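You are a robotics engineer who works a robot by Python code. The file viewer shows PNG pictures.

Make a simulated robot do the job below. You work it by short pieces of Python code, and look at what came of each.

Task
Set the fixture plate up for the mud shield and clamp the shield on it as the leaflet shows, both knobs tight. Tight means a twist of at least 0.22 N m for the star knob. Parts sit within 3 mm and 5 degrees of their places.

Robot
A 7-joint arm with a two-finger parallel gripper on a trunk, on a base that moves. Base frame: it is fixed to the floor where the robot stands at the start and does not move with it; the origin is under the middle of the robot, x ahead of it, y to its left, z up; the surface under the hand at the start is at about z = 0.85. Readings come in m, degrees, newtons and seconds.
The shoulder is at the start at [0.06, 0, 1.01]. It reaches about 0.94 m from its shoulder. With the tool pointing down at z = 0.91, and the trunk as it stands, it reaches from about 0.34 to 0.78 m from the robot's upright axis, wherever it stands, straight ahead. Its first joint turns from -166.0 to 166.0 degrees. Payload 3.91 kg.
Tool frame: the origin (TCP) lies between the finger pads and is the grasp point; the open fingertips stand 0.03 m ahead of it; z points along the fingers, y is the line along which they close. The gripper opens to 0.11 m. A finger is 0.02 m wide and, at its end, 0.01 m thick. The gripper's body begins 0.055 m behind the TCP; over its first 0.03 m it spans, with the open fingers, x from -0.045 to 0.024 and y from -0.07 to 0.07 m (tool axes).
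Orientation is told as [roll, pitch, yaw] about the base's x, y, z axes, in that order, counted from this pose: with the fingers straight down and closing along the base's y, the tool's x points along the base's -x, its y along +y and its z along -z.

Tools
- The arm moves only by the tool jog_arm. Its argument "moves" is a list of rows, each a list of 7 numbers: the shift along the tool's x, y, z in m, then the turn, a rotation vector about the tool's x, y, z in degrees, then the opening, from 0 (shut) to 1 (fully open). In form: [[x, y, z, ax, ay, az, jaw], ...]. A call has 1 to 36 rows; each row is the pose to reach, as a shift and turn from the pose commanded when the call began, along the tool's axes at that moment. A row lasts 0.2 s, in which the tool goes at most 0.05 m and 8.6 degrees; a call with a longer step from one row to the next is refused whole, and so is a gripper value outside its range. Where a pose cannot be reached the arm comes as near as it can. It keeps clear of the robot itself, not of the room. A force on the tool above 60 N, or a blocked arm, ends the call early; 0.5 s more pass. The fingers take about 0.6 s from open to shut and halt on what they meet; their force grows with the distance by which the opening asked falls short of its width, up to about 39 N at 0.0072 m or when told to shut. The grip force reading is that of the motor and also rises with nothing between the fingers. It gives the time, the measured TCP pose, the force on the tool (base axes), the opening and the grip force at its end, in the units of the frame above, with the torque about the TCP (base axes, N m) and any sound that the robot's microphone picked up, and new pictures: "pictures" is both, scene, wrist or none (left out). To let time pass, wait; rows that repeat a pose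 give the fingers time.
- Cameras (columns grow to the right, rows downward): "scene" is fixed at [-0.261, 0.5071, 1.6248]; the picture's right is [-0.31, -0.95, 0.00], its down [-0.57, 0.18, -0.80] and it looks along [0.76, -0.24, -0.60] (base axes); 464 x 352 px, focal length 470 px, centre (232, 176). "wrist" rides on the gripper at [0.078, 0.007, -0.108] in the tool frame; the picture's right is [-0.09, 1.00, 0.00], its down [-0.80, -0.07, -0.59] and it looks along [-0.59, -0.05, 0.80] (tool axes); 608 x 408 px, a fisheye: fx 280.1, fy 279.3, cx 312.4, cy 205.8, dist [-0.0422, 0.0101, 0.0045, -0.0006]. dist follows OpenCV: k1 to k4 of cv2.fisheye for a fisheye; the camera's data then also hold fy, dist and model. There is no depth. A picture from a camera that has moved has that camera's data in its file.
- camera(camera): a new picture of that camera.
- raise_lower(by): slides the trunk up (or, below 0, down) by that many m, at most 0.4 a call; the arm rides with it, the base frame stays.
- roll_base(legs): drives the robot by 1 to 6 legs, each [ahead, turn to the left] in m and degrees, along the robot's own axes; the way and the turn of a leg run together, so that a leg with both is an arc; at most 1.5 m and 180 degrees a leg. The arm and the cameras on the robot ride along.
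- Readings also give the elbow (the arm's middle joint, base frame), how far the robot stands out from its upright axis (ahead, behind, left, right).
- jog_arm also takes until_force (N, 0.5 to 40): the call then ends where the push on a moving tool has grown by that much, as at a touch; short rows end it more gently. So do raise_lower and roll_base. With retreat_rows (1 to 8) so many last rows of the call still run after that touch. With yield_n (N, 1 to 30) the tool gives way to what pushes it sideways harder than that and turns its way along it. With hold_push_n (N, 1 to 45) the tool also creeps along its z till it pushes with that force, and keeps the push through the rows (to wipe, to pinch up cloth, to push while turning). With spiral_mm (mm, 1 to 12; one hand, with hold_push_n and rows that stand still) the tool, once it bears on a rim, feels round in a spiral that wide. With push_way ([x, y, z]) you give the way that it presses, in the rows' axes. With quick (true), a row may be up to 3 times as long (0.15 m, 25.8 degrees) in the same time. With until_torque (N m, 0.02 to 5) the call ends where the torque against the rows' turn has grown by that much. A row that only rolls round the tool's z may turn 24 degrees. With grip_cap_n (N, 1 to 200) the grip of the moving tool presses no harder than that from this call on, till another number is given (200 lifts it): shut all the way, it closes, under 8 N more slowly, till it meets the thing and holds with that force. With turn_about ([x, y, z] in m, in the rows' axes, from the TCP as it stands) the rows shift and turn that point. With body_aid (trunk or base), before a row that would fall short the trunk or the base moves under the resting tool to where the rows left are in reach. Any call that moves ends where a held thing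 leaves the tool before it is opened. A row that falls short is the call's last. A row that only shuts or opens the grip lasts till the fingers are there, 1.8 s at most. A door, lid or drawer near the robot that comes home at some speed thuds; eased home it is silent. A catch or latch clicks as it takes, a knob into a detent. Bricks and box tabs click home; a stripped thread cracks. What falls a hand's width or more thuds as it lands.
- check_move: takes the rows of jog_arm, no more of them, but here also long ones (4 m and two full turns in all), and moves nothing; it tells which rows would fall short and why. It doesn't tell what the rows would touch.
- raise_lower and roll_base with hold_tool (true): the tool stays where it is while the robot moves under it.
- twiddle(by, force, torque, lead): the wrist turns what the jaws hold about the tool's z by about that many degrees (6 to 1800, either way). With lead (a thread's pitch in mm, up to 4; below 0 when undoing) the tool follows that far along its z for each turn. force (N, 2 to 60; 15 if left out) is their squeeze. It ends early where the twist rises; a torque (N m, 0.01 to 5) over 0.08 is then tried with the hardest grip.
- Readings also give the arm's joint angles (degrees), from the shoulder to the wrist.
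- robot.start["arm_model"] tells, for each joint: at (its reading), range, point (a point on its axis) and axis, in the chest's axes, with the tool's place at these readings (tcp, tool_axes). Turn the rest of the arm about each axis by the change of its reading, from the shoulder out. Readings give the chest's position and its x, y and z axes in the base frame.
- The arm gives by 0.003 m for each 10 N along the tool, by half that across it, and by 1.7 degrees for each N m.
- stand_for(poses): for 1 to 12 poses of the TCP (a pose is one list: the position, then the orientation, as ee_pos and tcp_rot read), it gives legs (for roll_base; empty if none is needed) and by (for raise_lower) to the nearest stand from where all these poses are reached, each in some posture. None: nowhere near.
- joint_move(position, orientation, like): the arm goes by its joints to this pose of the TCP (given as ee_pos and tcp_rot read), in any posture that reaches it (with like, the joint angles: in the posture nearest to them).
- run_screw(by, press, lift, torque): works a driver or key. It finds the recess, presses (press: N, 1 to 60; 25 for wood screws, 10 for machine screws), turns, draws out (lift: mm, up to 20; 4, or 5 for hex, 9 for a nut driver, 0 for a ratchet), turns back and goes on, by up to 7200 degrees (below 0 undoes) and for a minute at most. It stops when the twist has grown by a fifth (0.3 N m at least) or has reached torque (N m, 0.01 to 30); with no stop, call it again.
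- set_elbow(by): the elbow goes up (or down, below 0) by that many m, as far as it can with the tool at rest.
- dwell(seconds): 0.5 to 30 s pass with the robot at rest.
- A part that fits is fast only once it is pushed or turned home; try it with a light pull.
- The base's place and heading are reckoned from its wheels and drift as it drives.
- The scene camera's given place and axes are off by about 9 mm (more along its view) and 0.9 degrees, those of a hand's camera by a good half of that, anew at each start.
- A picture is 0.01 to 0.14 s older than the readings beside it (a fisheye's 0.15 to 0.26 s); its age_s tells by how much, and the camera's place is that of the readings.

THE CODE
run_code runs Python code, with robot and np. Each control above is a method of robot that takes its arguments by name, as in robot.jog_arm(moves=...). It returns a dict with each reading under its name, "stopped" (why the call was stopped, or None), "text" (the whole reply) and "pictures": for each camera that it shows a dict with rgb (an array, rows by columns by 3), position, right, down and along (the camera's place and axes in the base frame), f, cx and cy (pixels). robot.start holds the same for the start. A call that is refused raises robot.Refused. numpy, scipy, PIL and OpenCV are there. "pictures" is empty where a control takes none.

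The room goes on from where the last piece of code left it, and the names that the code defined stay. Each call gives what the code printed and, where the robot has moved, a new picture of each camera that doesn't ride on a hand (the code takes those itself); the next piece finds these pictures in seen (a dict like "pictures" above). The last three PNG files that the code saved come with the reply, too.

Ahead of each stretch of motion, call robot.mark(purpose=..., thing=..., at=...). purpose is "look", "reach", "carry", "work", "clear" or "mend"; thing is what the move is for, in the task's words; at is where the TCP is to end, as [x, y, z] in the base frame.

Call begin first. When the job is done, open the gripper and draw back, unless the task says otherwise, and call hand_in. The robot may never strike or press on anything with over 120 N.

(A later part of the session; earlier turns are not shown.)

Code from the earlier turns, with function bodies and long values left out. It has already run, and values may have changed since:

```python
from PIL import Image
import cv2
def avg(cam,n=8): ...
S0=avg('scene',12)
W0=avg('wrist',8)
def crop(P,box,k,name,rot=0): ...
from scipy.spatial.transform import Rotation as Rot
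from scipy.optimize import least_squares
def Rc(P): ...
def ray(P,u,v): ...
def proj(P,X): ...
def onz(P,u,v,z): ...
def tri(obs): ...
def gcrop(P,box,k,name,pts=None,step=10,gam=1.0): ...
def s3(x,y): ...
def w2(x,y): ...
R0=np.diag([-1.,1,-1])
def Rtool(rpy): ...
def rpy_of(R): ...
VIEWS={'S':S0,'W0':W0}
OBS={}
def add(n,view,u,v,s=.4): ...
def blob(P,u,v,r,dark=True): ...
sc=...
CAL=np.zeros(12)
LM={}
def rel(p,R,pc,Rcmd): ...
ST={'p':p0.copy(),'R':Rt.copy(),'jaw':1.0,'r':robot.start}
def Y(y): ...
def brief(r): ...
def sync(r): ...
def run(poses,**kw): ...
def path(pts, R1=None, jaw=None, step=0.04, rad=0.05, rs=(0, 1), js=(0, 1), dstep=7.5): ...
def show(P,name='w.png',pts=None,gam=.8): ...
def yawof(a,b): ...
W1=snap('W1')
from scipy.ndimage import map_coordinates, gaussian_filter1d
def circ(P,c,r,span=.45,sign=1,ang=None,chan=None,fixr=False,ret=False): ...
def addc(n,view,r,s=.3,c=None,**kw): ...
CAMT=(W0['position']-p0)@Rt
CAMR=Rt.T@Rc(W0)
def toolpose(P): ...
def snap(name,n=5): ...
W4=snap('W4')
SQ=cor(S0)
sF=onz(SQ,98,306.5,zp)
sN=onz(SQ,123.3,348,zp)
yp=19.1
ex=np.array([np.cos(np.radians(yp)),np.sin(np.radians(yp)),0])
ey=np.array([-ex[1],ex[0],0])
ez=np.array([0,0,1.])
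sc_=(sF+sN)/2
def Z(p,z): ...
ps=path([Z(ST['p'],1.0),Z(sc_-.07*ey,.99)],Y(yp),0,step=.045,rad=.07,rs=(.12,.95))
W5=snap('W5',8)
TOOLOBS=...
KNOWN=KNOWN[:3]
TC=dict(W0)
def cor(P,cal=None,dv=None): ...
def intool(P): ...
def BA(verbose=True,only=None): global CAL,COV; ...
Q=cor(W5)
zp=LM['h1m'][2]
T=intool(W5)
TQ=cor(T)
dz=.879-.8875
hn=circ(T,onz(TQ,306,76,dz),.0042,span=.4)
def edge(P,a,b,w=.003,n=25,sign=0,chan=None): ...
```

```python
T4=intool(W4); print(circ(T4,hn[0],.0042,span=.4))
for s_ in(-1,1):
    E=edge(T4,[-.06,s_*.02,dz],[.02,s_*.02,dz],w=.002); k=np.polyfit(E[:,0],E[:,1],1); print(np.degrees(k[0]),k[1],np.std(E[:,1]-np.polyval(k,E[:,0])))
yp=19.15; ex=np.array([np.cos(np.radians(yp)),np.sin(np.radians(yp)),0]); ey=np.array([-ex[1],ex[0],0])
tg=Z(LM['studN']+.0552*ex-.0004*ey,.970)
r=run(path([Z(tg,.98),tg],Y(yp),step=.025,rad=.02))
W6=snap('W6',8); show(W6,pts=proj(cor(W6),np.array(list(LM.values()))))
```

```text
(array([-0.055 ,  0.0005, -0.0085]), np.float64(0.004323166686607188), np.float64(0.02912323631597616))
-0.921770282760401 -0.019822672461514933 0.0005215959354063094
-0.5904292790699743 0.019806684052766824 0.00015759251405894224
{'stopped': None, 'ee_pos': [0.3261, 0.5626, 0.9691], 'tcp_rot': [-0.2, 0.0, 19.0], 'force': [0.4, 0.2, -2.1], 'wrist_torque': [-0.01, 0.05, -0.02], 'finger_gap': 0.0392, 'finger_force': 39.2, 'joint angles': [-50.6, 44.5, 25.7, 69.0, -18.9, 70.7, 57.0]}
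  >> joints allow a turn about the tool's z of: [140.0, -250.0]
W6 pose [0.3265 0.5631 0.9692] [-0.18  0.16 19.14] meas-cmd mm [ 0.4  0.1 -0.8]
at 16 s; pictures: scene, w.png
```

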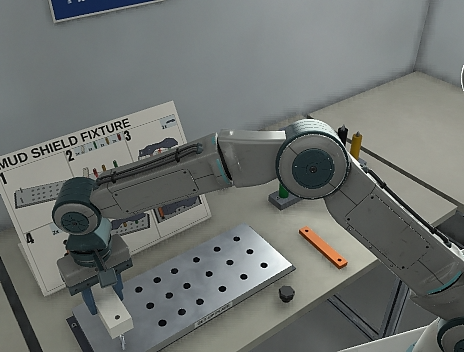

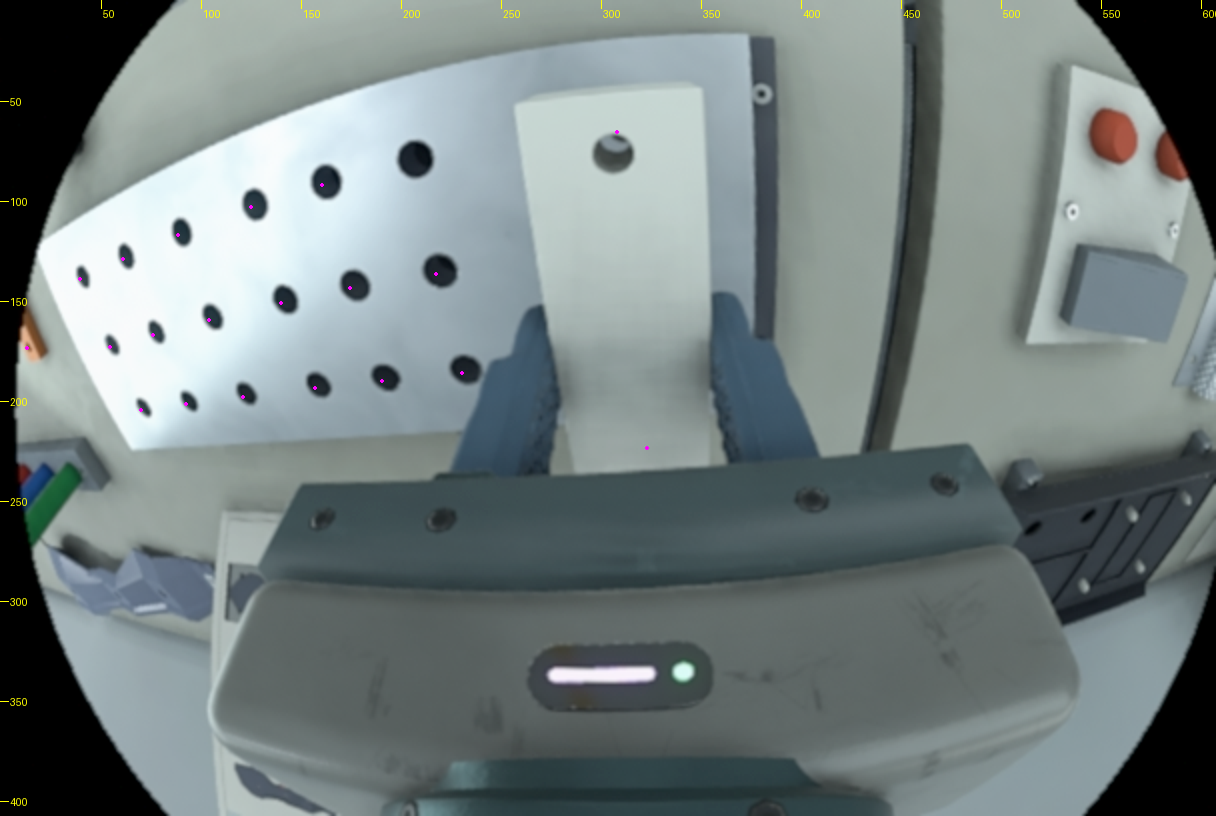

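```python
LM['h1n']=LM['h1m']*2-LM['h1f']
import io,contextlib
def addholes(view,names=None,skip=()):
    P=VIEWS[view]; out=[]
    for n in (names or [k for k in sc if k[0]=='h']):
        if n in skip: continue
        c,r,e=circ(P,LM[n],.0076,span=.5); 
        if e<.15 and .0068<r<.0084: add(n,view,*proj(cor(P),c),.25); out.append(n)
        else: print('skip',n,round(r*1e3,2),round(e,2))
    return out
addholes('W6'); BA(only=['W5','W6','studN','studF','h1m'])
def inhand(view,X): Q=cor(VIEWS[view]); return (np.asarray(X)-Q['p'])@Q['R']@R0
print(inhand('W6',LM['studN'])*1e3,inhand('W6',LM['studF'])*1e3, rpy_of(cor(W6)['R']))
def ring(c,r,n=24): a=np.linspace(0,2*np.pi,n,endpoint=False); return np.array(c)+r*np.c_[np.cos(a),np.sin(a),0*a]
gcrop(W6,(285,55,330,95),20,'a.png',proj(cor(W6),ring(LM['studN'],.0039)),step=5)
T6=intool(W6)
for TT in(T4,T,T6):
  for s_ in(-1,1):
    E=edge(TT,[-.066,s_*.02,dz],[.0,s_*.02,dz],w=.0015,n=12); print((E[:,1]*1e3).round(1))
```

```text
cost 18.1 wrist [ 0.89  4.66 -1.24] [-0.31 -0.36 -0.36] sd [0.41 0.51 0.84] [0.15 0.1  0.09] scene [ 6.7 -8.6 -2.8] [ 0.37 -0.86 -0.56]
  W6 18 rms 0.03 [ 0.3 -0.6  1. ] [-0.03 -0.04 -0.01]
  W5 17 rms 0.25 [-0.2  0.3 -0.7] [-0.06 -0.02  0.03]
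h1m [0.3537 0.4859 0.8714] [0.8 0.7 1. ]
studN [0.2734 0.5459 0.9252] [0.8 0.8 1.2]
studF [0.3788 0.5827 0.9252] [0.9 0.8 1.2]
[-55.8124   1.9596 -45.06  ] [ 55.8189   2.1228 -44.8069] [-0.221   0.136  19.1309]
[-19.  -19.2 -19.1 -19.1 -19.2 -19.3 -19.3 -19.4 -19.5 -19.5 -19.4 -19.3]
[20.5 20.4 20.4 20.3 20.2 20.2 20.2 20.2 20.2 20.2 19.6 19.5]
[-19.2 -19.3 -19.3 -19.3 -19.4 -19.4 -19.5 -19.6 -19.7 -19.8 -19.5 -19.4]
[20.3 20.2 20.1 20.1 20.1 20.1 20.1 20.1 20.2 20.1 19.5 19.6]
[-19.2 -19.3 -19.3 -19.3 -19.4 -19.4 -19.5 -19.6 -19.7 -19.8 -19.4 -19.4]
[20.2 20.2 20.2 20.1 20.1 20.1 20.1 20.1 20.2 20.2 19.6 19.6]
at 16 s; pictures: a.png
```

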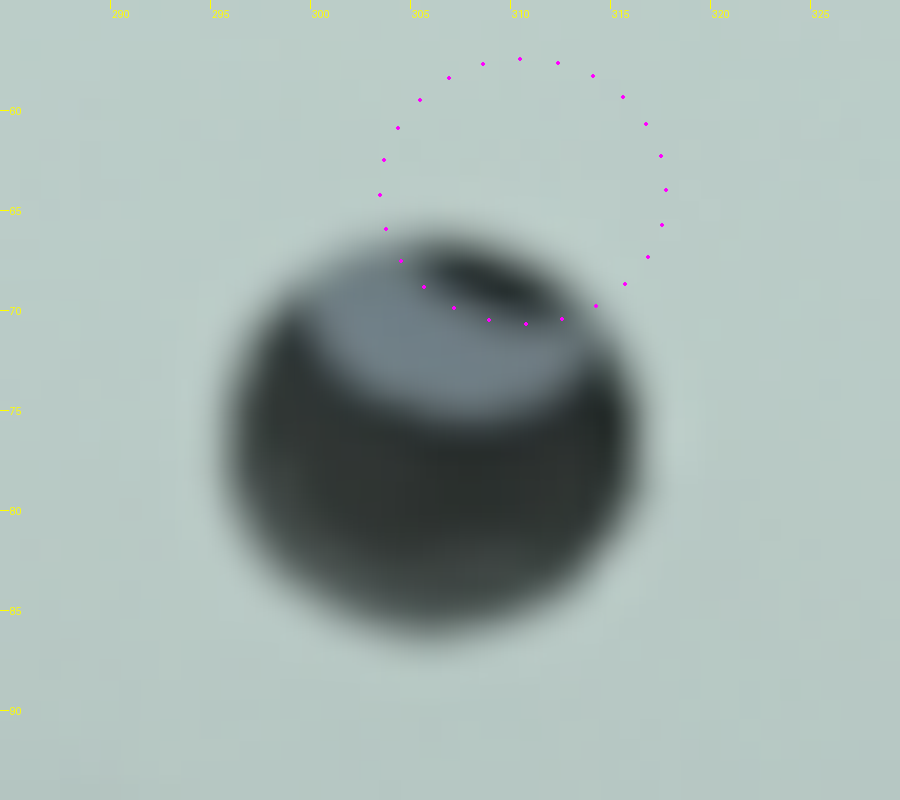

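```python
tg=ST['p']-.0006*ex+.0019*ey; Rb=Y(yp+.4)
ps=[(Z(tg,z),Rb,0) for z in(.968,.966,.963,.96,.95,.93,.915,.911,.909,.907,.905)]
r=run(ps,until_force=6)
W7=snap('W7',4); show(W7,pts=proj(cor(W7),np.array(list(LM.values()))))
```

```text
{'stopped': "stopped in row 11: the force on the tool changed by as much as was asked; the commanded pose now lies on the row's line, as far along as the tool got", 'ee_pos': [0.326, 0.5649, 0.911], 'tcp_rot': [-0.1, 0.0, 19.5], 'force': [0.1, -0.7, -0.4], 'wrist_torque': [0.03, -0.06, 0.0], 'finger_gap': 0.0392, 'finger_force': 39.2, 'joint angles': [-51.2, 47.8, 24.3, 72.6, -20.0, 63.8, 57.7]}
  >> joints allow a turn about the tool's z of: [150.0, -250.0]
  >> stopped in row 11: the force on the tool changed by as much as was asked; the commanded pose now lies on the row's line, as far along as the tool got
W7 pose [0.326  0.5635 0.9111] [-0.27  0.06 19.57] meas-cmd mm [ 0.  -1.4  0.1]
at 20 s; pictures: scene, w.png
```

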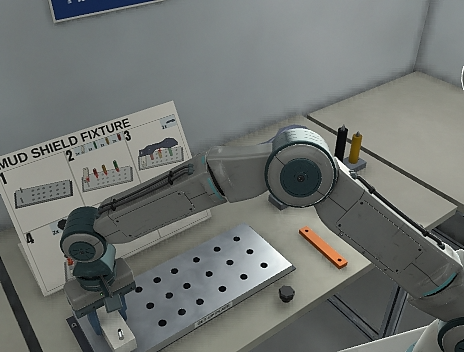

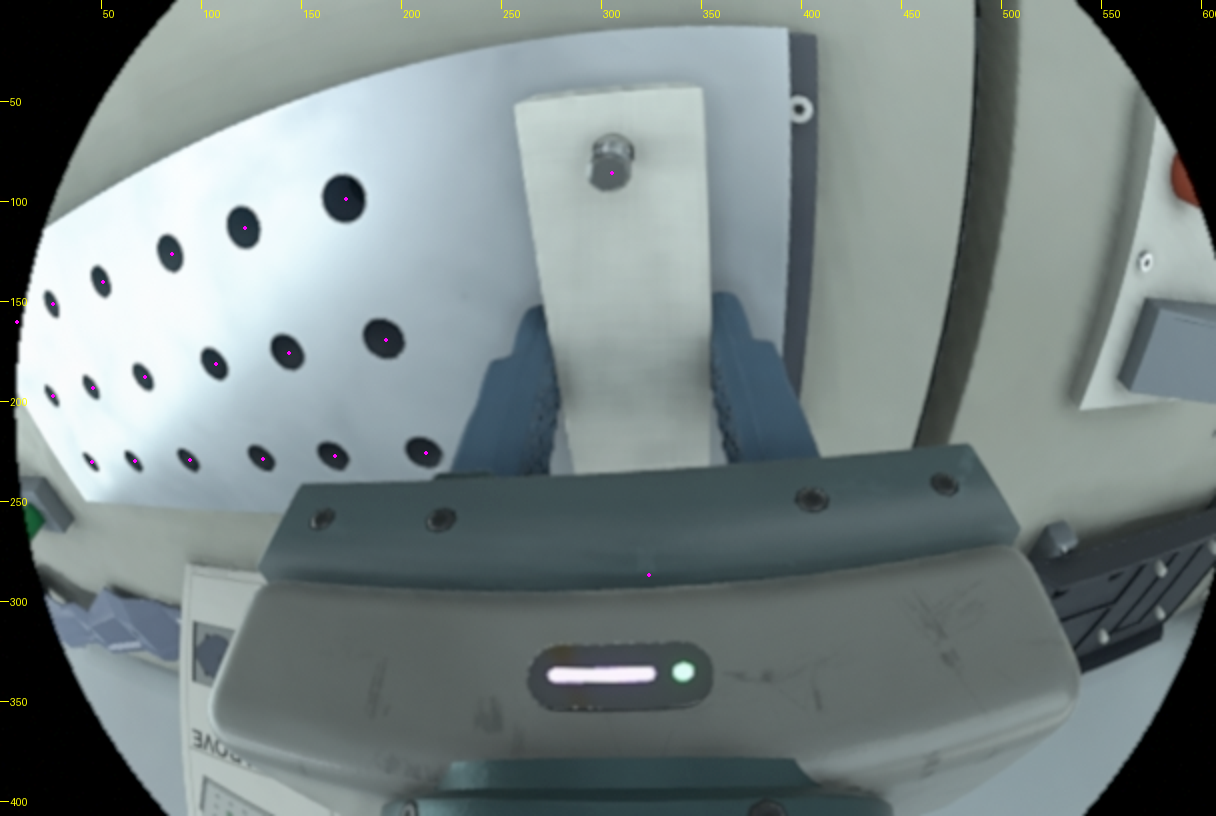

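```python
addholes('W7',skip=('h6n','h6m','h6f','h5f','h5m','h5n')); addc('studN','W7',.0039,.5,span=.3,ang=np.linspace(-90,90,20),fixr=True)
BA(only=['W7','studN','studF','h1m','h3m','h5m'])
print(inhand('W7',LM['studN'])*1e3,cor(W7)['p'])
gcrop(S0,(270,118,370,205),12,'a.png',step=5)
# rectify leaflet
src=np.float32([[0,0],[0,0],[0,0],[0,0]])
A=lambda x,y:[x/6-.5,y/6+95-.5]
src=np.float32([A(385,338),A(1043,115),A(1250,722),A(645,1005)]); dst=np.float32([[20,20],[1420,20],[1420,1420],[20,1420]])
im=cv2.warpPerspective(S0['rgb'],cv2.getPerspectiveTransform(src,dst),(1440,1440),flags=cv2.INTER_LANCZOS4); Image.fromarray(np.clip(im*1.4,0,255).astype(np.uint8)).save('b.png')
gcrop(W0,(270,170,440,245),8,'c.png',step=5)
```

```text
studN W7 [304.1  84.9] d [-0.3 -0.6  0. ] r 3.90 e 0.10
cost 19.0 wrist [ 0.85  4.69 -1.23] [-0.3  -0.35 -0.36] sd [0.4  0.48 0.84] [0.14 0.09 0.08] scene [ 7.  -8.5 -2.4] [ 0.38 -0.86 -0.56]
  W7 13 rms 0.05 [ 0.1  0.4 -0.2] [ 0.04  0.01 -0.  ]
h1m [0.3536 0.4857 0.8717] [0.7 0.6 1. ]
h3m [0.3815 0.4055 0.8717] [0.7 0.6 1. ]
h5m [0.4179 0.3017 0.8717] [0.8 0.6 1. ]
studN [0.2732 0.5457 0.9252] [0.7 0.6 1.1]
studF [0.3787 0.5825 0.9252] [0.8 0.7 1.1]
[-56.0104   0.5073  14.2527] [0.3262 0.564  0.9109]
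at 20 s; pictures: a.png, b.png, c.png
```

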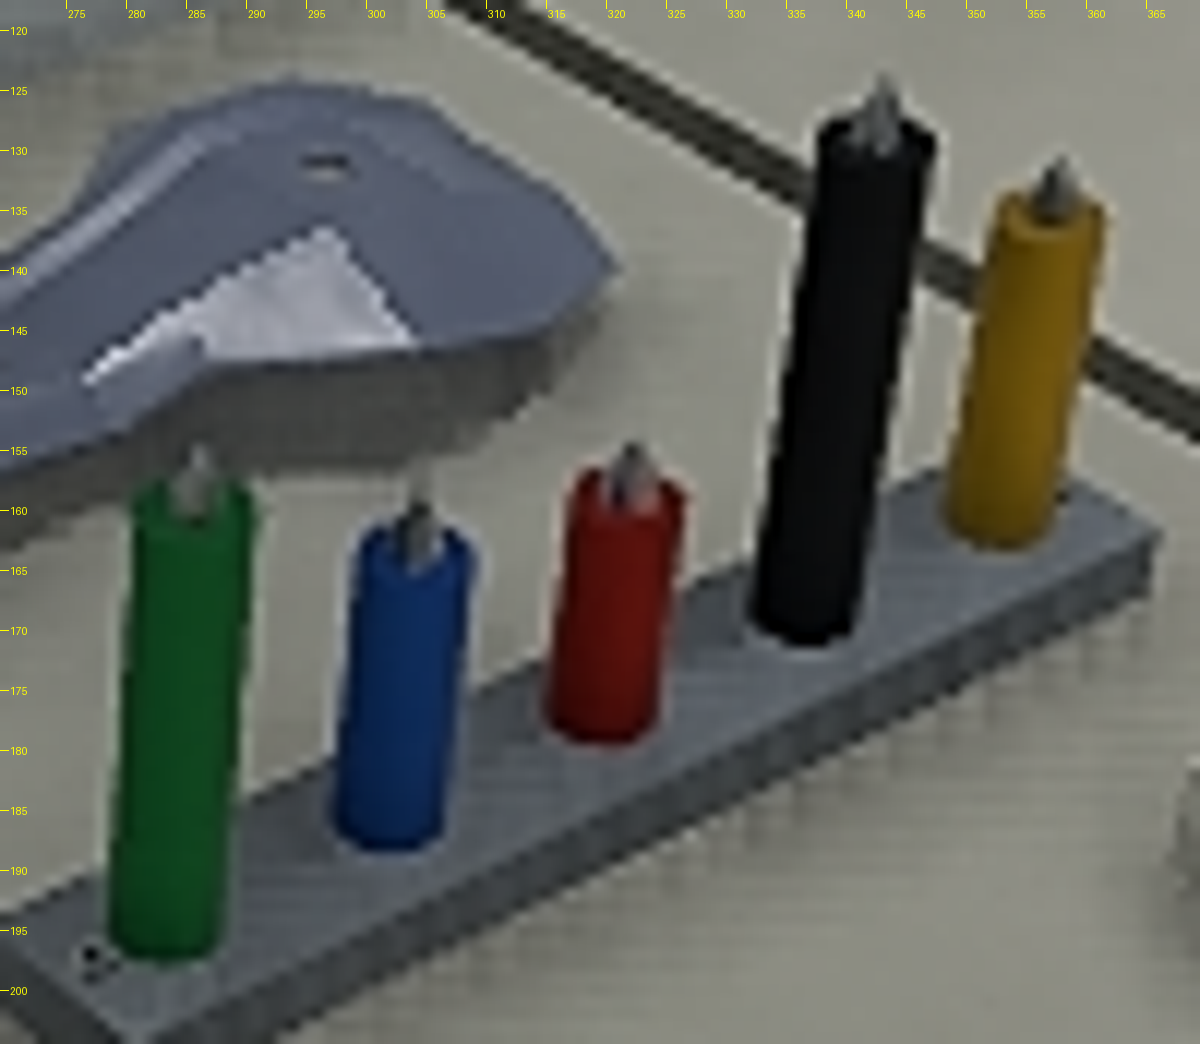

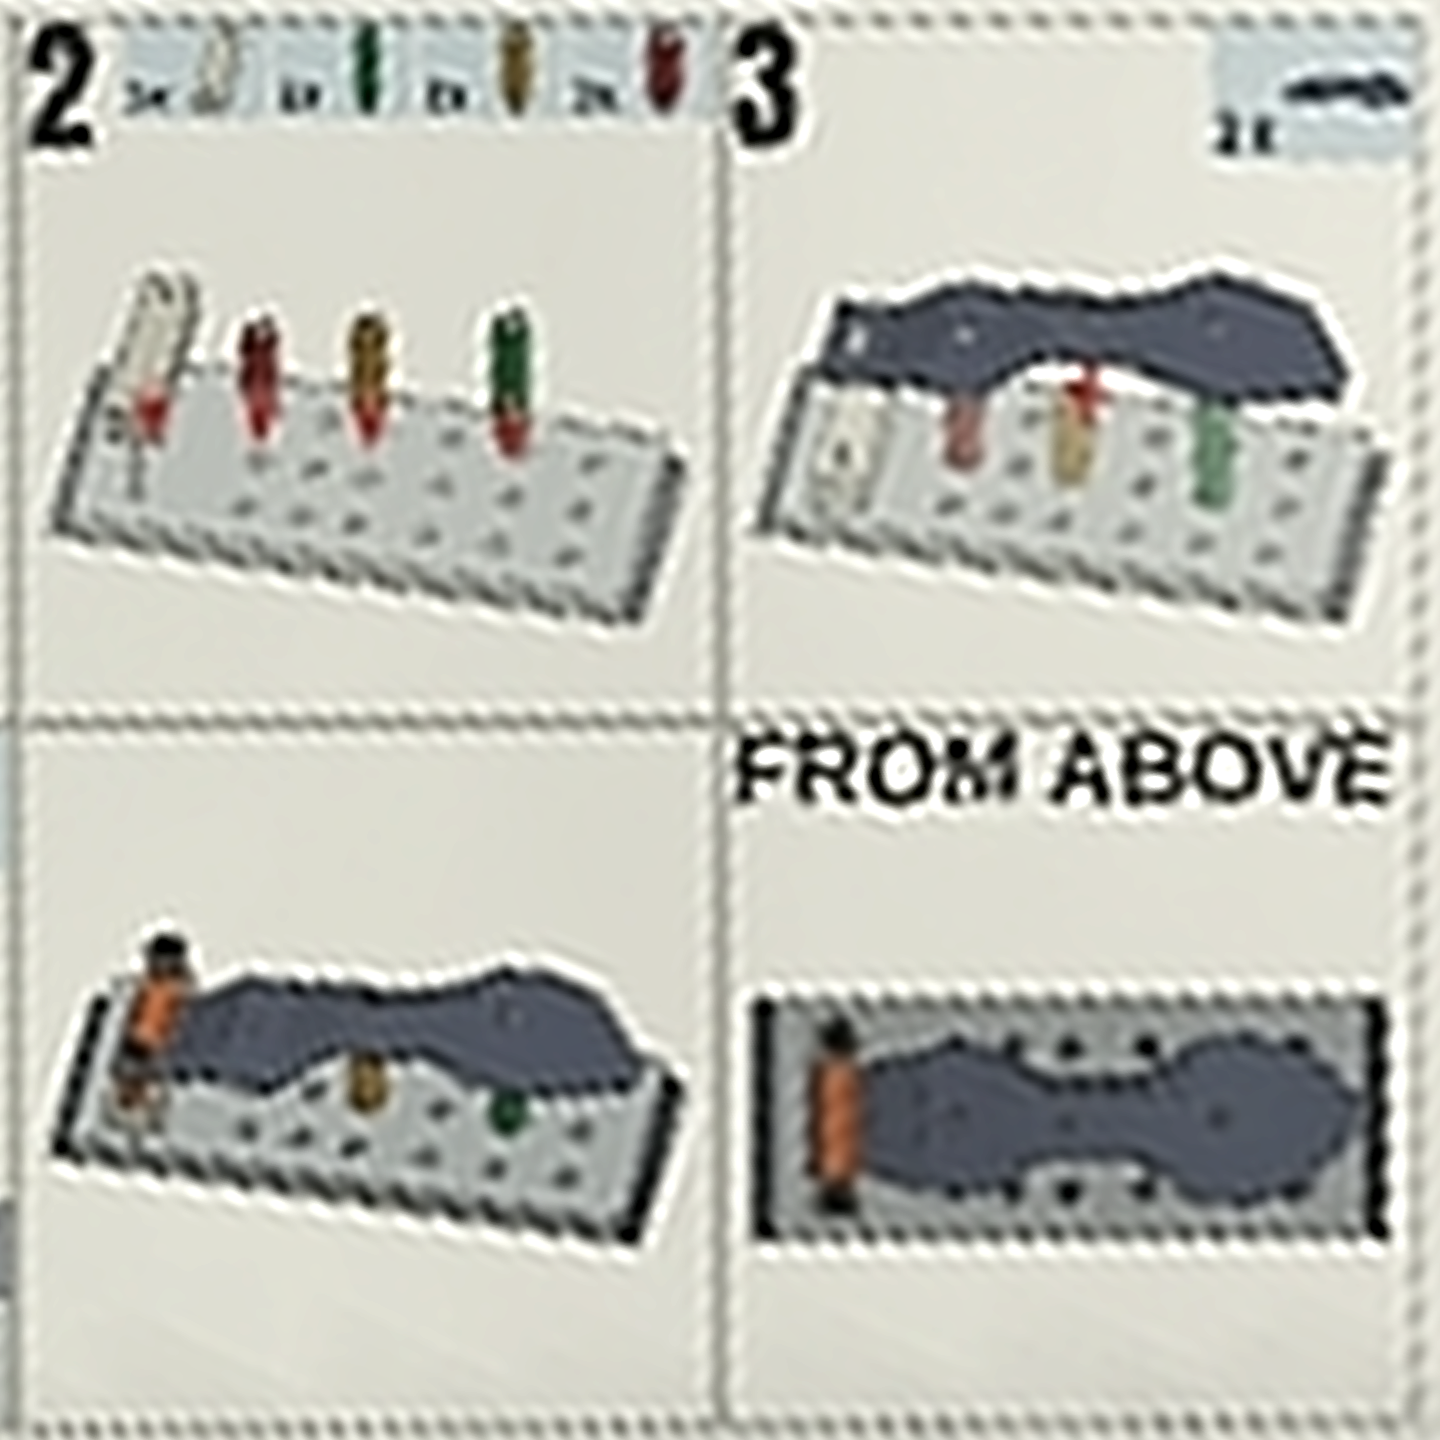

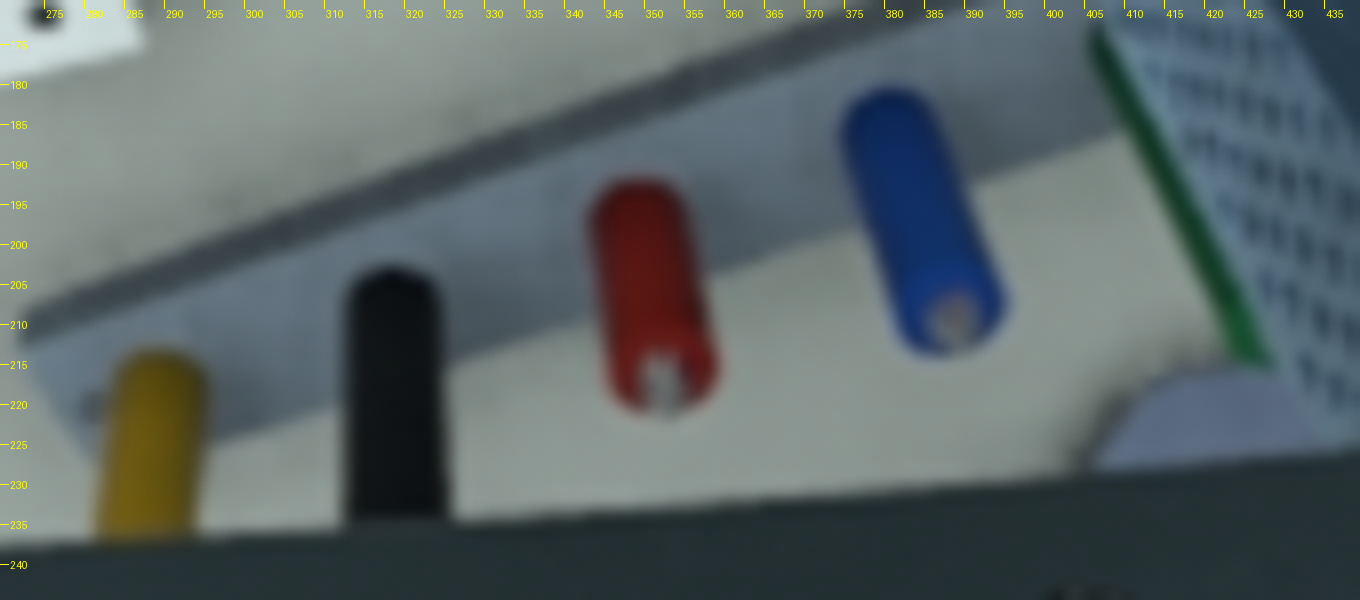

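```python
SQ=cor(S0);WQ=cor(W0)
SB={'green':(283.1,195.0),'blue':(301.9,185.7),'red':(319.6,176.8),'black':(336.5,168.6),'yellow':(352.8,160.7)}
STp={'green':(285.6,159.3),'blue':(304.2,163.3),'red':(321.8,158.6),'black':(342.3,129),'yellow':(357,135.2)}
WB={'blue':(380.4,185.3),'red':(349.1,196.3),'black':(318.6,207.3),'yellow':(289.7,217.2)}
zs=[]
for k in WB: t=tri([(SQ,*SB[k]),(WQ,*WB[k])]); print(k,t); zs.append(t[0][2])
print(tri([(SQ,*STp['blue']),(WQ,388,208)]),tri([(SQ,*STp['red']),(WQ,352.4,215.7)]))
zr=np.mean(zs); POST={}
for k in SB:
    b=onz(SQ,*SB[k],zr); h=least_squares(lambda h:proj(SQ,b+ez*h[0])-STp[k],[.07]); POST[k]=(b,h.x[0]); print(k,b,h.x,h.fun, 9.6/469.5*((b-SQ['position'])@SQ['along']))
print('leaflet',tri([(SQ,*s3(518,302)),(WQ,*w2(1084,593))]),tri([(SQ,*s3(635,649)),(WQ,*w2(982,330))]),onz(SQ,44,295.5,.853))
```

```text
blue (array([0.6239, 0.0404, 0.8689]), [array([0.1, 0.2]), array([0.1, 0.3])])
red (array([ 0.6448, -0.0207,  0.8697]), [array([0.2, 0.2]), array([0.2, 0.4])])
black (array([ 0.6663, -0.0819,  0.8697]), [array([0.1, 0.1]), array([0.1, 0.2])])
yellow (array([ 0.6857, -0.1425,  0.8712]), [array([0.1, 0.1]), array([0.1, 0.2])])
(array([0.6248, 0.0403, 0.9404]), [array([0.2, 0.3]), array([0.2, 0.5])]) (array([ 0.646 , -0.0206,  0.9286]), [array([0.2, 0.3]), array([0.2, 0.5])])
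green [0.6016 0.1031 0.8699] [0.1117] [0.4322 0.0355] 0.024726869834998177
blue [0.6235 0.0411 0.8699] [0.0723] [0.1922 0.0214] 0.025362580178431203
red [ 0.6458 -0.0206  0.8699] [0.0597] [0.3056 0.0422] 0.026002363035368816
black [ 0.6668 -0.0818  0.8699] [0.1272] [0.6298 0.1025] 0.026621002465184174
yellow [ 0.688  -0.1436  0.8699] [0.0845] [0.5276 0.0982] 0.027245500698607438
leaflet (array([0.7352, 0.3477, 1.1124]), [array([0., 0.]), array([0., 0.])]) (array([0.5939, 0.2967, 0.8541]), [array([0.1, 0.2]), array([0.1, 0.3])]) [0.4568 0.6911 0.853 ]
at 20 s; pictures: none, as the robot has not moved
```

```python
robot.mark(purpose='clear',thing='white rest block',at=Z(ST['p'],1.0).tolist())
r=run([(ST['p'],ST['R'],.5)])
b,h=POST['red']
robot.mark(purpose='reach',thing='red post',at=Z(b,.928).tolist())
ps=path([Z(ST['p'],1.05),Z(b,1.065),Z(b,.995)],Y(74),.5,step=.045,rad=.06,rs=(.15,.85)); print(len(ps))
r=run(ps)
W8=snap('W8',6); show(W8,pts=proj(cor(W8),np.array([POST[k][0]+ez*POST[k][1] for k in POST]+list(LM.values()))))
```

```text
{'stopped': None, 'ee_pos': [0.326, 0.5652, 0.9109], 'tcp_rot': [-0.1, -0.1, 19.5], 'force': [0.2, -0.7, 0.0], 'wrist_torque': [0.01, 0.0, 0.0], 'finger_gap': 0.0553, 'finger_force': 0.0, 'joint angles': [-51.3, 47.9, 24.2, 72.5, -20.1, 63.8, 57.8]}
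  >> mean force: [-0.05, 0.25, -0.7]
  >> joints allow a turn about the tool's z of: [150.0, -250.0]
21
{'stopped': None, 'ee_pos': [0.6447, -0.0216, 0.9956], 'tcp_rot': [0.2, -0.3, 74.0], 'force': [-0.4, -0.3, -0.7], 'wrist_torque': [0.01, -0.01, -0.04], 'finger_gap': 0.0553, 'finger_force': 0.0, 'joint angles': [18.1, 36.9, 25.5, 78.0, -15.8, 68.7, -65.4]}
  >> joints allow a turn about the tool's z of: [280.0, -130.0]
W8 pose [ 0.6425 -0.0221  0.9947] [ 0.04 -0.07 74.11] meas-cmd mm [-3.2 -1.5 -0.3]
at 25 s; pictures: scene, w.png
```

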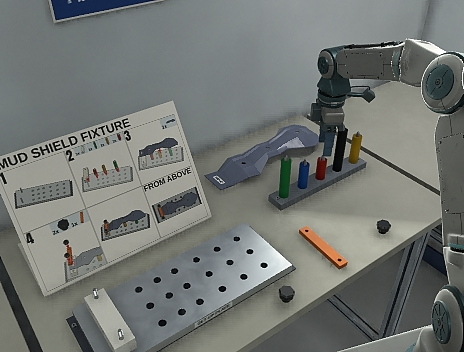

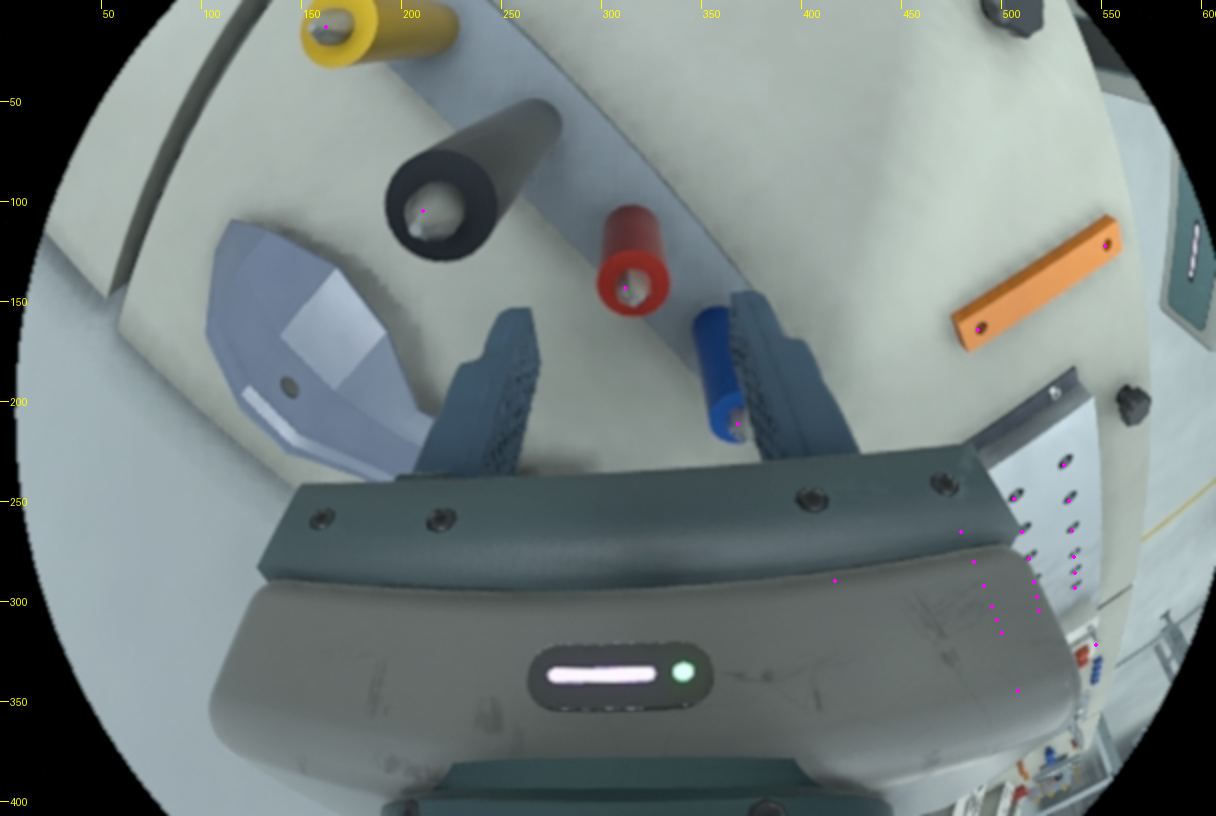

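```python
redc=lambda a:a[...,1]+a[...,2]
for k in('red','black','blue','yellow','green'): LM[k+'T']=POST[k][0]+ez*POST[k][1]; add(k+'T','S',*STp[k],.5)
add('redT','W0',352.4,215.7,.5); add('blueT','W0',388,208,.5)
Q=cor(W8)
addc('redT','W8',.0125,c=onz(Q,316,141,LM['redT'][2]),span=.2,chan=redc,ang=np.linspace(74-100,74+100,30))
addc('blackT','W8',.0125,c=onz(Q,219.5,102,LM['blackT'][2]),span=.2)
add('on','W8',*blob(W8,553,121,4),.4);add('of','W8',*blob(W8,490,163,4.5),.4)
add('h6n','W8',*blob(W8,532,229.5,6),.5);add('h5n','W8',*blob(W8,534.5,247.5,6),.5)
add('sh3','W8',*blob(W8,144,192.5,9),.4); add('sh3','S',296.5,131.5,.5)
BA(only=['W8','redT','blackT','blueT','sh3','on','of'])
print(inhand('W8',LM['redT'])*1e3,inhand('W8',LM['blackT'])*1e3)
S1=avg('scene',3); gcrop(S1,(300,60,400,185),9,'a.png',proj(cor(S1),[cor(W8)['position'],cor(W8)['p']]))
```

```text
redT W8 [316.2 141.7] d [0.1 0.6 0. ] r 12.52 e 0.04
blackT W8 [219.2 103.1] d [0.3 0.4 0. ] r 12.64 e 0.04
cost 25.4 wrist [ 0.7   4.66 -1.55] [-0.31 -0.36 -0.31] sd [0.4  0.45 0.81] [0.12 0.08 0.08] scene [ 5.9 -9.2 -1.9] [ 0.33 -0.78 -0.56]
  W8 7 rms 0.21 [1.4 0.2 0.4] [ 0.08  0.01 -0.05]
on [0.3644 0.0634 0.8596] [0.7 0.6 0.9]
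of [0.4714 0.095  0.8595] [0.7 0.6 0.9]
redT [ 0.6441 -0.0205  0.9297] [0.9 0.7 1.4]
blackT [ 0.6646 -0.0809  0.9974] [1.4 0.7 2.1]
blueT [0.6238 0.04   0.9403] [1.9 0.9 2.2]
sh3 [ 0.8269 -0.0281  0.9053] [2.5 1.  2.3]
[  1.2452   0.1305 -65.4304] [-51.0085 -36.0385   2.4972]
at 25 s; pictures: a.png
```

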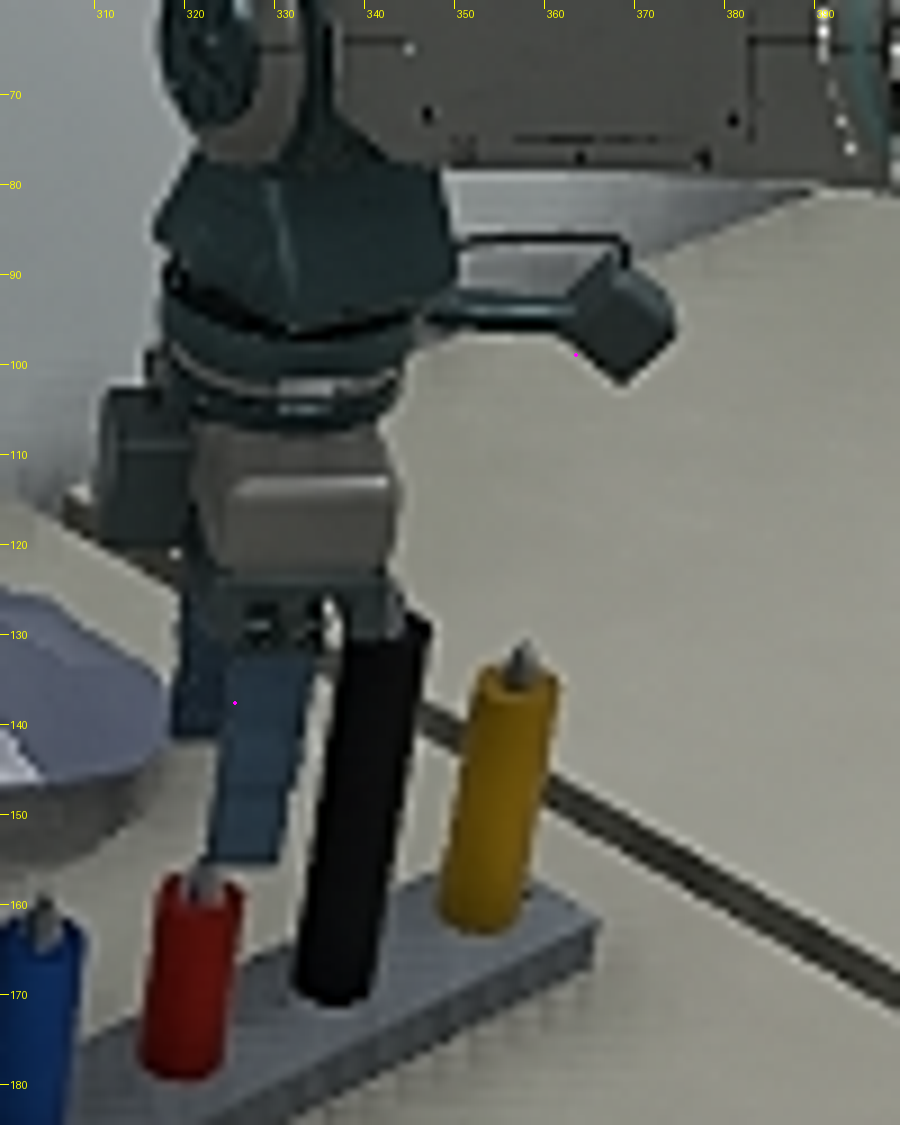

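```python
def hand2w(v): return ST['R']@R0@np.asarray(v,float)
d=inhand('W8',LM['redT']); tg=Z(ST['p']+hand2w([d[0],d[1],0]),.930)
r=run(path([tg],step=.02),until_force=8)
if not r['stopped'] and abs(r['force'][2])<4:
    r=run([(ST['p'],ST['R'],0)])
    W9=snap('W9',4)
    robot.mark(purpose='carry',thing='red post',at=Z(LM['h1m'],.932).tolist())
    r=run(path([Z(tg,.965)],step=.02),until_force=20)
    W10=snap('W10',4); show(W10)
    S1=avg('scene',3); gcrop(S1,(290,110,360,190),12,'a.png')
```

```text
{'stopped': None, 'ee_pos': [0.6441, -0.02, 0.9297], 'tcp_rot': [0.2, -0.3, 73.9], 'force': [-0.1, -0.4, -0.1], 'wrist_torque': [0.0, 0.0, 0.03], 'finger_gap': 0.0553, 'finger_force': 0.1, 'joint angles': [18.2, 40.9, 25.5, 82.9, -18.5, 60.5, -62.9]}
  >> joints allow a turn about the tool's z of: [280.0, -130.0]
{'stopped': None, 'ee_pos': [0.6446, -0.0201, 0.9297], 'tcp_rot': [0.2, -0.3, 73.9], 'force': [-0.2, 0.8, 0.4], 'wrist_torque': [-0.01, 0.02, 0.01], 'finger_gap': 0.0253, 'finger_force': 39.3, 'joint angles': [18.2, 40.9, 25.5, 82.8, -18.6, 60.5, -62.9]}
  >> mean force: [0.36, -0.16, 0.17]
  >> joints allow a turn about the tool's z of: [280.0, -130.0]
W9 pose [ 0.6431 -0.0188  0.9289] [-0.02 -0.24 74.08] meas-cmd mm [-2.9  0.5 -1.1]
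{'stopped': None, 'ee_pos': [0.6452, -0.0203, 0.9637], 'tcp_rot': [0.2, -0.3, 73.9], 'force': [-0.1, 0.1, -0.9], 'wrist_torque': [-0.01, 0.02, -0.01], 'finger_gap': 0.0253, 'finger_force': 39.4, 'joint angles': [18.6, 38.7, 26.1, 80.6, -17.4, 64.7, -63.9]}
  >> joints allow a turn about the tool's z of: [280.0, -130.0]
W10 pose [ 0.6436 -0.0203  0.9639] [-0.02 -0.29 73.98] meas-cmd mm [-2.3 -0.9 -1.1]
at 31 s; pictures: scene, w.png, a.png
```

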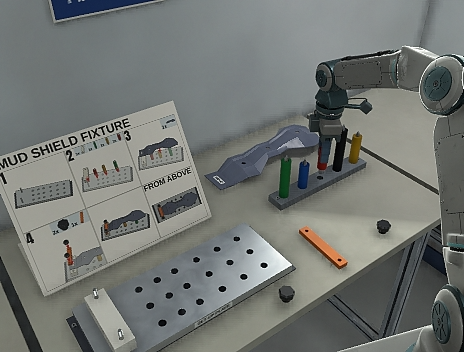

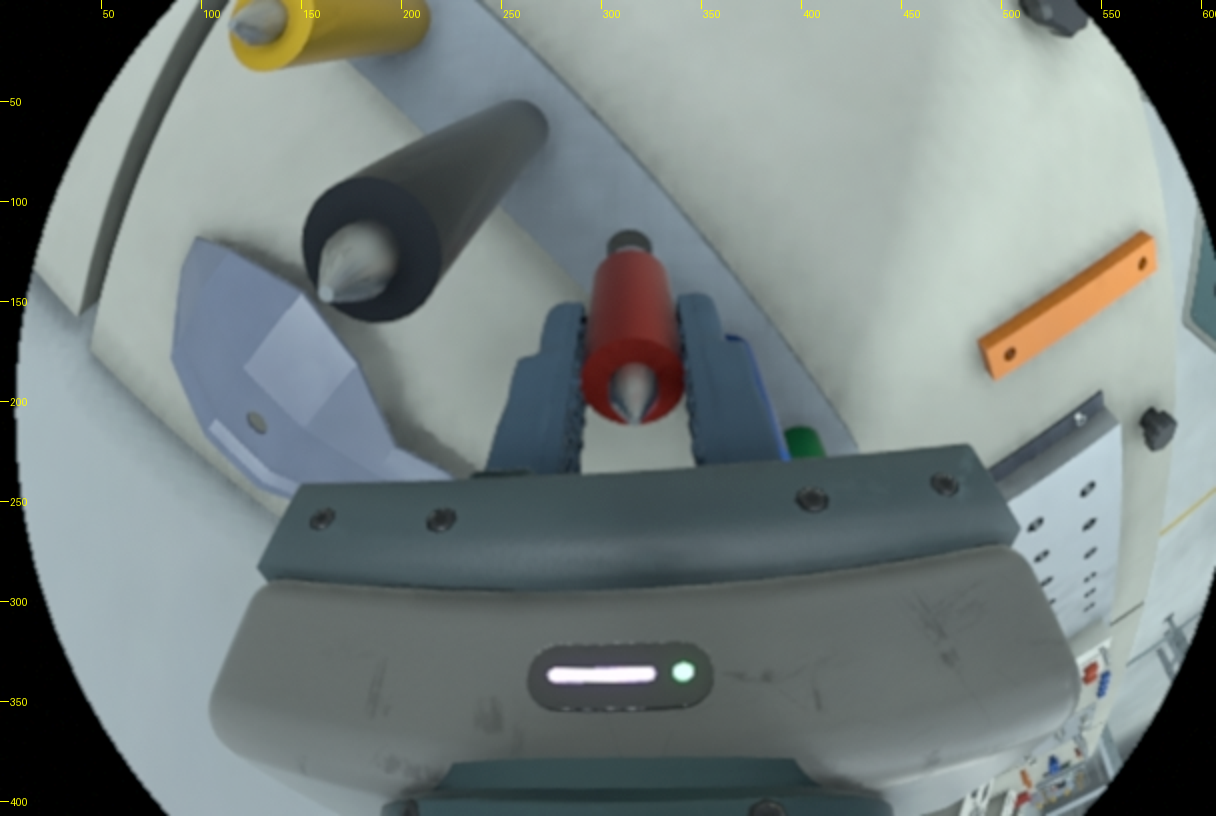

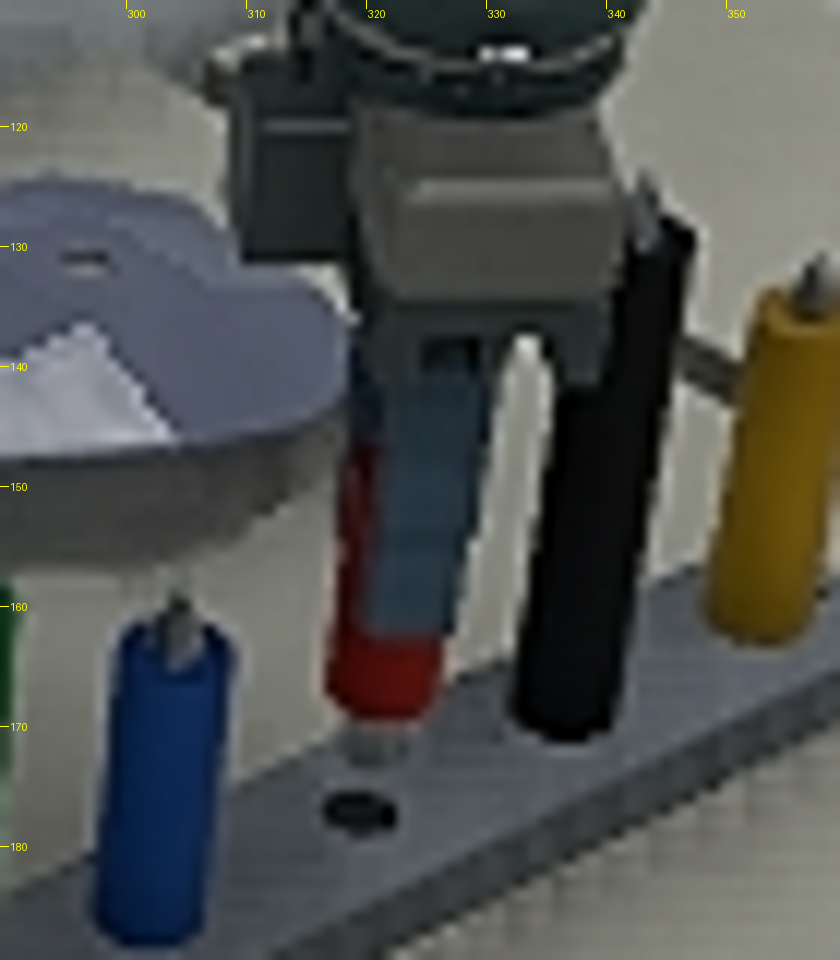

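```python
def postinhand(P,ztop,L,chan,verbose=True):
    T=intool(P); A=np.r_[np.linspace(-70,70,24)]
    c,r,e=circ(T,[0,0,ztop],.0125,span=.25,chan=chan,ang=A,fixr=True,sign=0)
    c2,r2,e2=circ(T,[c[0],c[1],ztop-L],.0125,span=.25,chan=chan,ang=np.linspace(110,250,24),fixr=True,sign=0)
    if verbose: print('top',(c*1e3).round(2),round(e,2),'bottom',(c2*1e3).round(2),round(e2,2))
    gcrop(P,(270,85,360,225),7,'p.png',proj(cor(T),np.r_[ring(c,.0125),ring(c2,.0125),ring(c2-[0,0,.016],.007)]),gam=.7)
    return c,c2
rch=lambda a:a[...,0]-a[...,1]
postinhand(W9,.0003,.06,rch); ct,cb=postinhand(W10,.0003,.06,rch)
tg=Z(LM['h1m']-hand2w([cb[0],cb[1],0]),.958)
ps=path([[.55,0,.99],Z(tg,.99),tg],step=.045,rad=.05); print(len(ps))
r=run(ps)
W11=snap('W11',6); show(W11,pts=proj(cor(W11),np.array(list(LM.values()))))
```

```text
top [-1.35  0.18  0.3 ] 0.04 bottom [ -1.07  -0.39 -59.7 ] 0.06
top [-1.47  0.12  0.3 ] 0.1 bottom [ -1.15  -0.37 -59.7 ] 0.09
17
{'stopped': None, 'ee_pos': [0.352, 0.487, 0.9574], 'tcp_rot': [0.0, 0.0, 73.9], 'force': [0.0, 0.5, -0.6], 'wrist_torque': [0.01, 0.03, -0.01], 'finger_gap': 0.0253, 'finger_force': 39.0, 'joint angles': [-36.3, 38.3, 34.5, 85.8, -23.1, 63.1, 1.7]}
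  >> joints allow a turn about the tool's z of: [230.0, -200.0]
W11 pose [0.3519 0.4854 0.9574] [ 0.02  0.08 73.97] meas-cmd mm [-1.4 -1.2 -0.6]
at 35 s; pictures: scene, p.png, w.png
```

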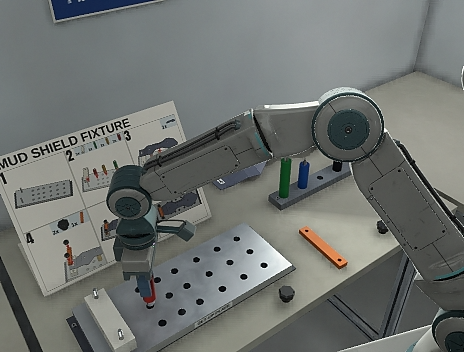

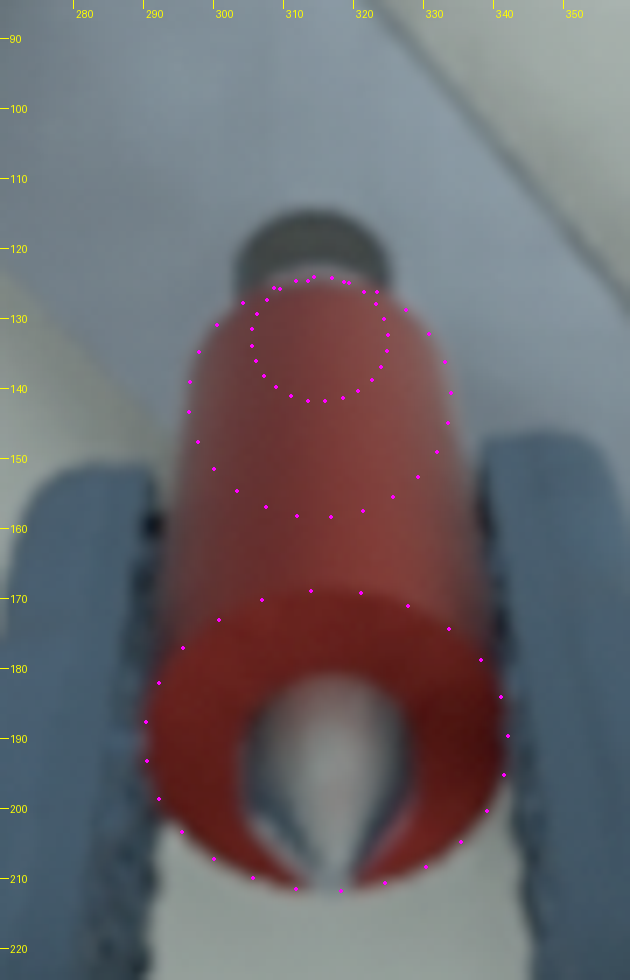

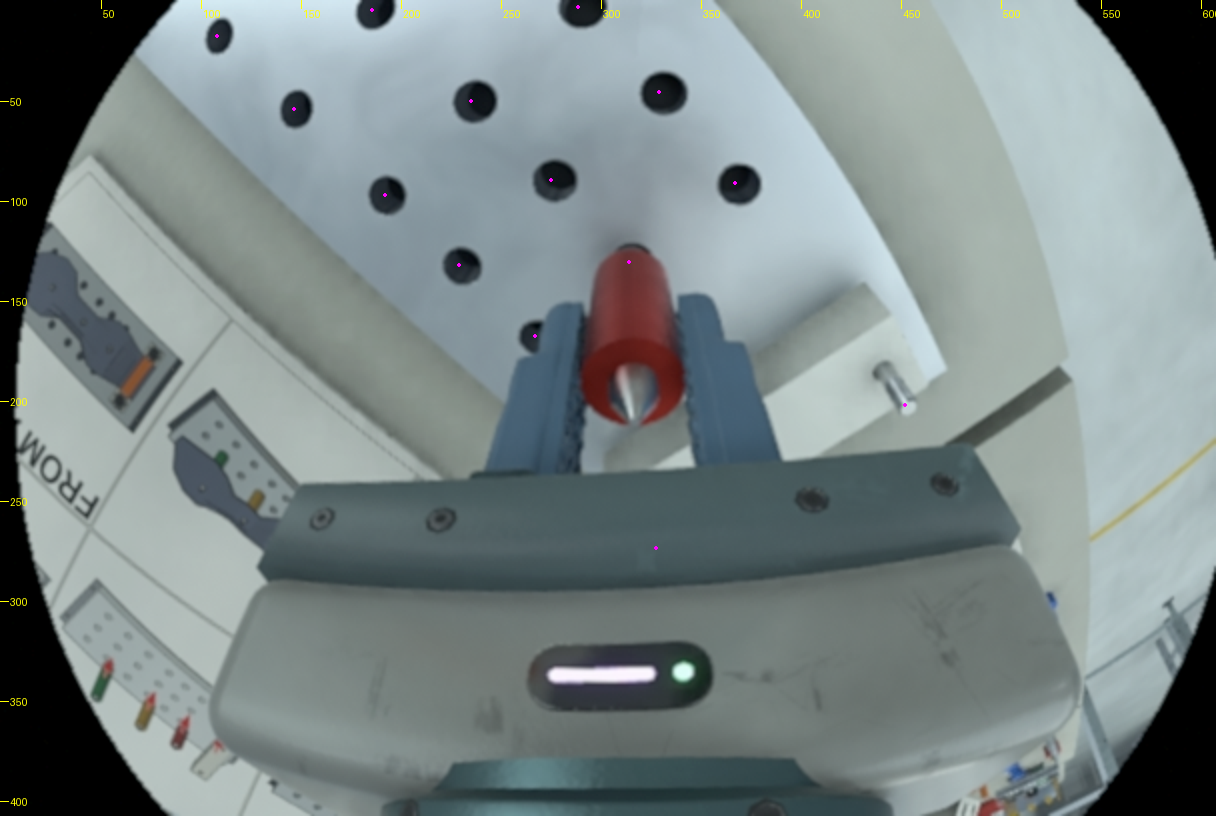

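```python
addholes('W11',['h1n','h2n','h2m','h2f','h3m','h3f','h4f','h5f']); add('studN','W11',453.3,202.5,.8)
for v,(a,b_,s3_) in {'W10':((570.5,130.5),(504.3,175.7),(127.8,210.5))}.items():
    add('on',v,*blob(VIEWS[v],*a,4.5),.4);add('of',v,*blob(VIEWS[v],*b_,5),.4);add('sh3',v,*blob(VIEWS[v],*s3_,9),.4)
addc('blackT','W10',.0125,c=onz(cor(W10),185,124,LM['blackT'][2]),span=.2)
BA(only=['W11','W10','h1m','sh3','studN'])
ct,cb=postinhand(W11,.0003,.06,rch); d=inhand('W11',LM['h1m']); print(d*1e3,rpy_of(cor(W11)['R']))
print('rack hole in hand',circ(intool(W10),[-.001,0,-.0945],.0076,span=.4,ang=np.linspace(90,270,20)))
print('plate hole in hand',circ(intool(W11),d,.0077,span=.25,ang=np.linspace(135,225,20),fixr=True))
def rectview(P,u,v,fov,name,up=ez,N=1000):
    Q=cor(P); a=ray(Q,u,v); rr=np.cross(a,up); rr/=np.linalg.norm(rr); dd=np.cross(a,rr); t=np.tan(np.radians(fov/2))*np.linspace(-1,1,N)
    X=Q['position']+a+t[None,:,None]*rr+t[:,None,None]*dd; uv=proj(Q,X).astype(np.float32)
    Image.fromarray((255*(cv2.remap(P['rgb'],uv[...,0],uv[...,1],cv2.INTER_CUBIC)/255.)**.7).astype(np.uint8)).save(name)
rectview(W11,70,270,70,'a.png')
```

```text
blackT W10 [183.5 126.1] d [0.9 0.4 0. ] r 12.89 e 0.06
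cost 30.7 wrist [ 0.65  4.65 -1.87] [-0.3  -0.36 -0.32] sd [0.39 0.42 0.77] [0.1  0.07 0.07] scene [ 6.  -8.5 -2.3] [ 0.37 -0.78 -0.55]
  W11 9 rms 0.14 [ 0.9 -0.5 -0.6] [-0.02  0.   -0.01]
  W10 4 rms 0.08 [-0.   0.7 -1.1] [-0.05 -0.03  0.03]
h1m [0.3529 0.4854 0.8723] [0.6 0.5 0.8]
studN [0.2727 0.5455 0.9256] [0.6 0.6 1. ]
sh3 [ 0.8276 -0.0285  0.9057] [2.3 0.9 2.1]
top [-1.32  0.15  0.3 ] 0.05 bottom [ -1.49  -0.41 -59.7 ] 0.12
[  0.7152  -0.0236 -84.4655] [ 0.0128  0.101  73.9573]
rack hole in hand (array([-0.0008, -0.0012, -0.0945]), np.float64(0.008880454881627895), np.float64(0.017378256138763162))
plate hole in hand (array([ 0.0001, -0.0002, -0.0845]), np.float64(0.0077), np.float64(0.05068708660236395))
at 35 s; pictures: p.png, a.png
```

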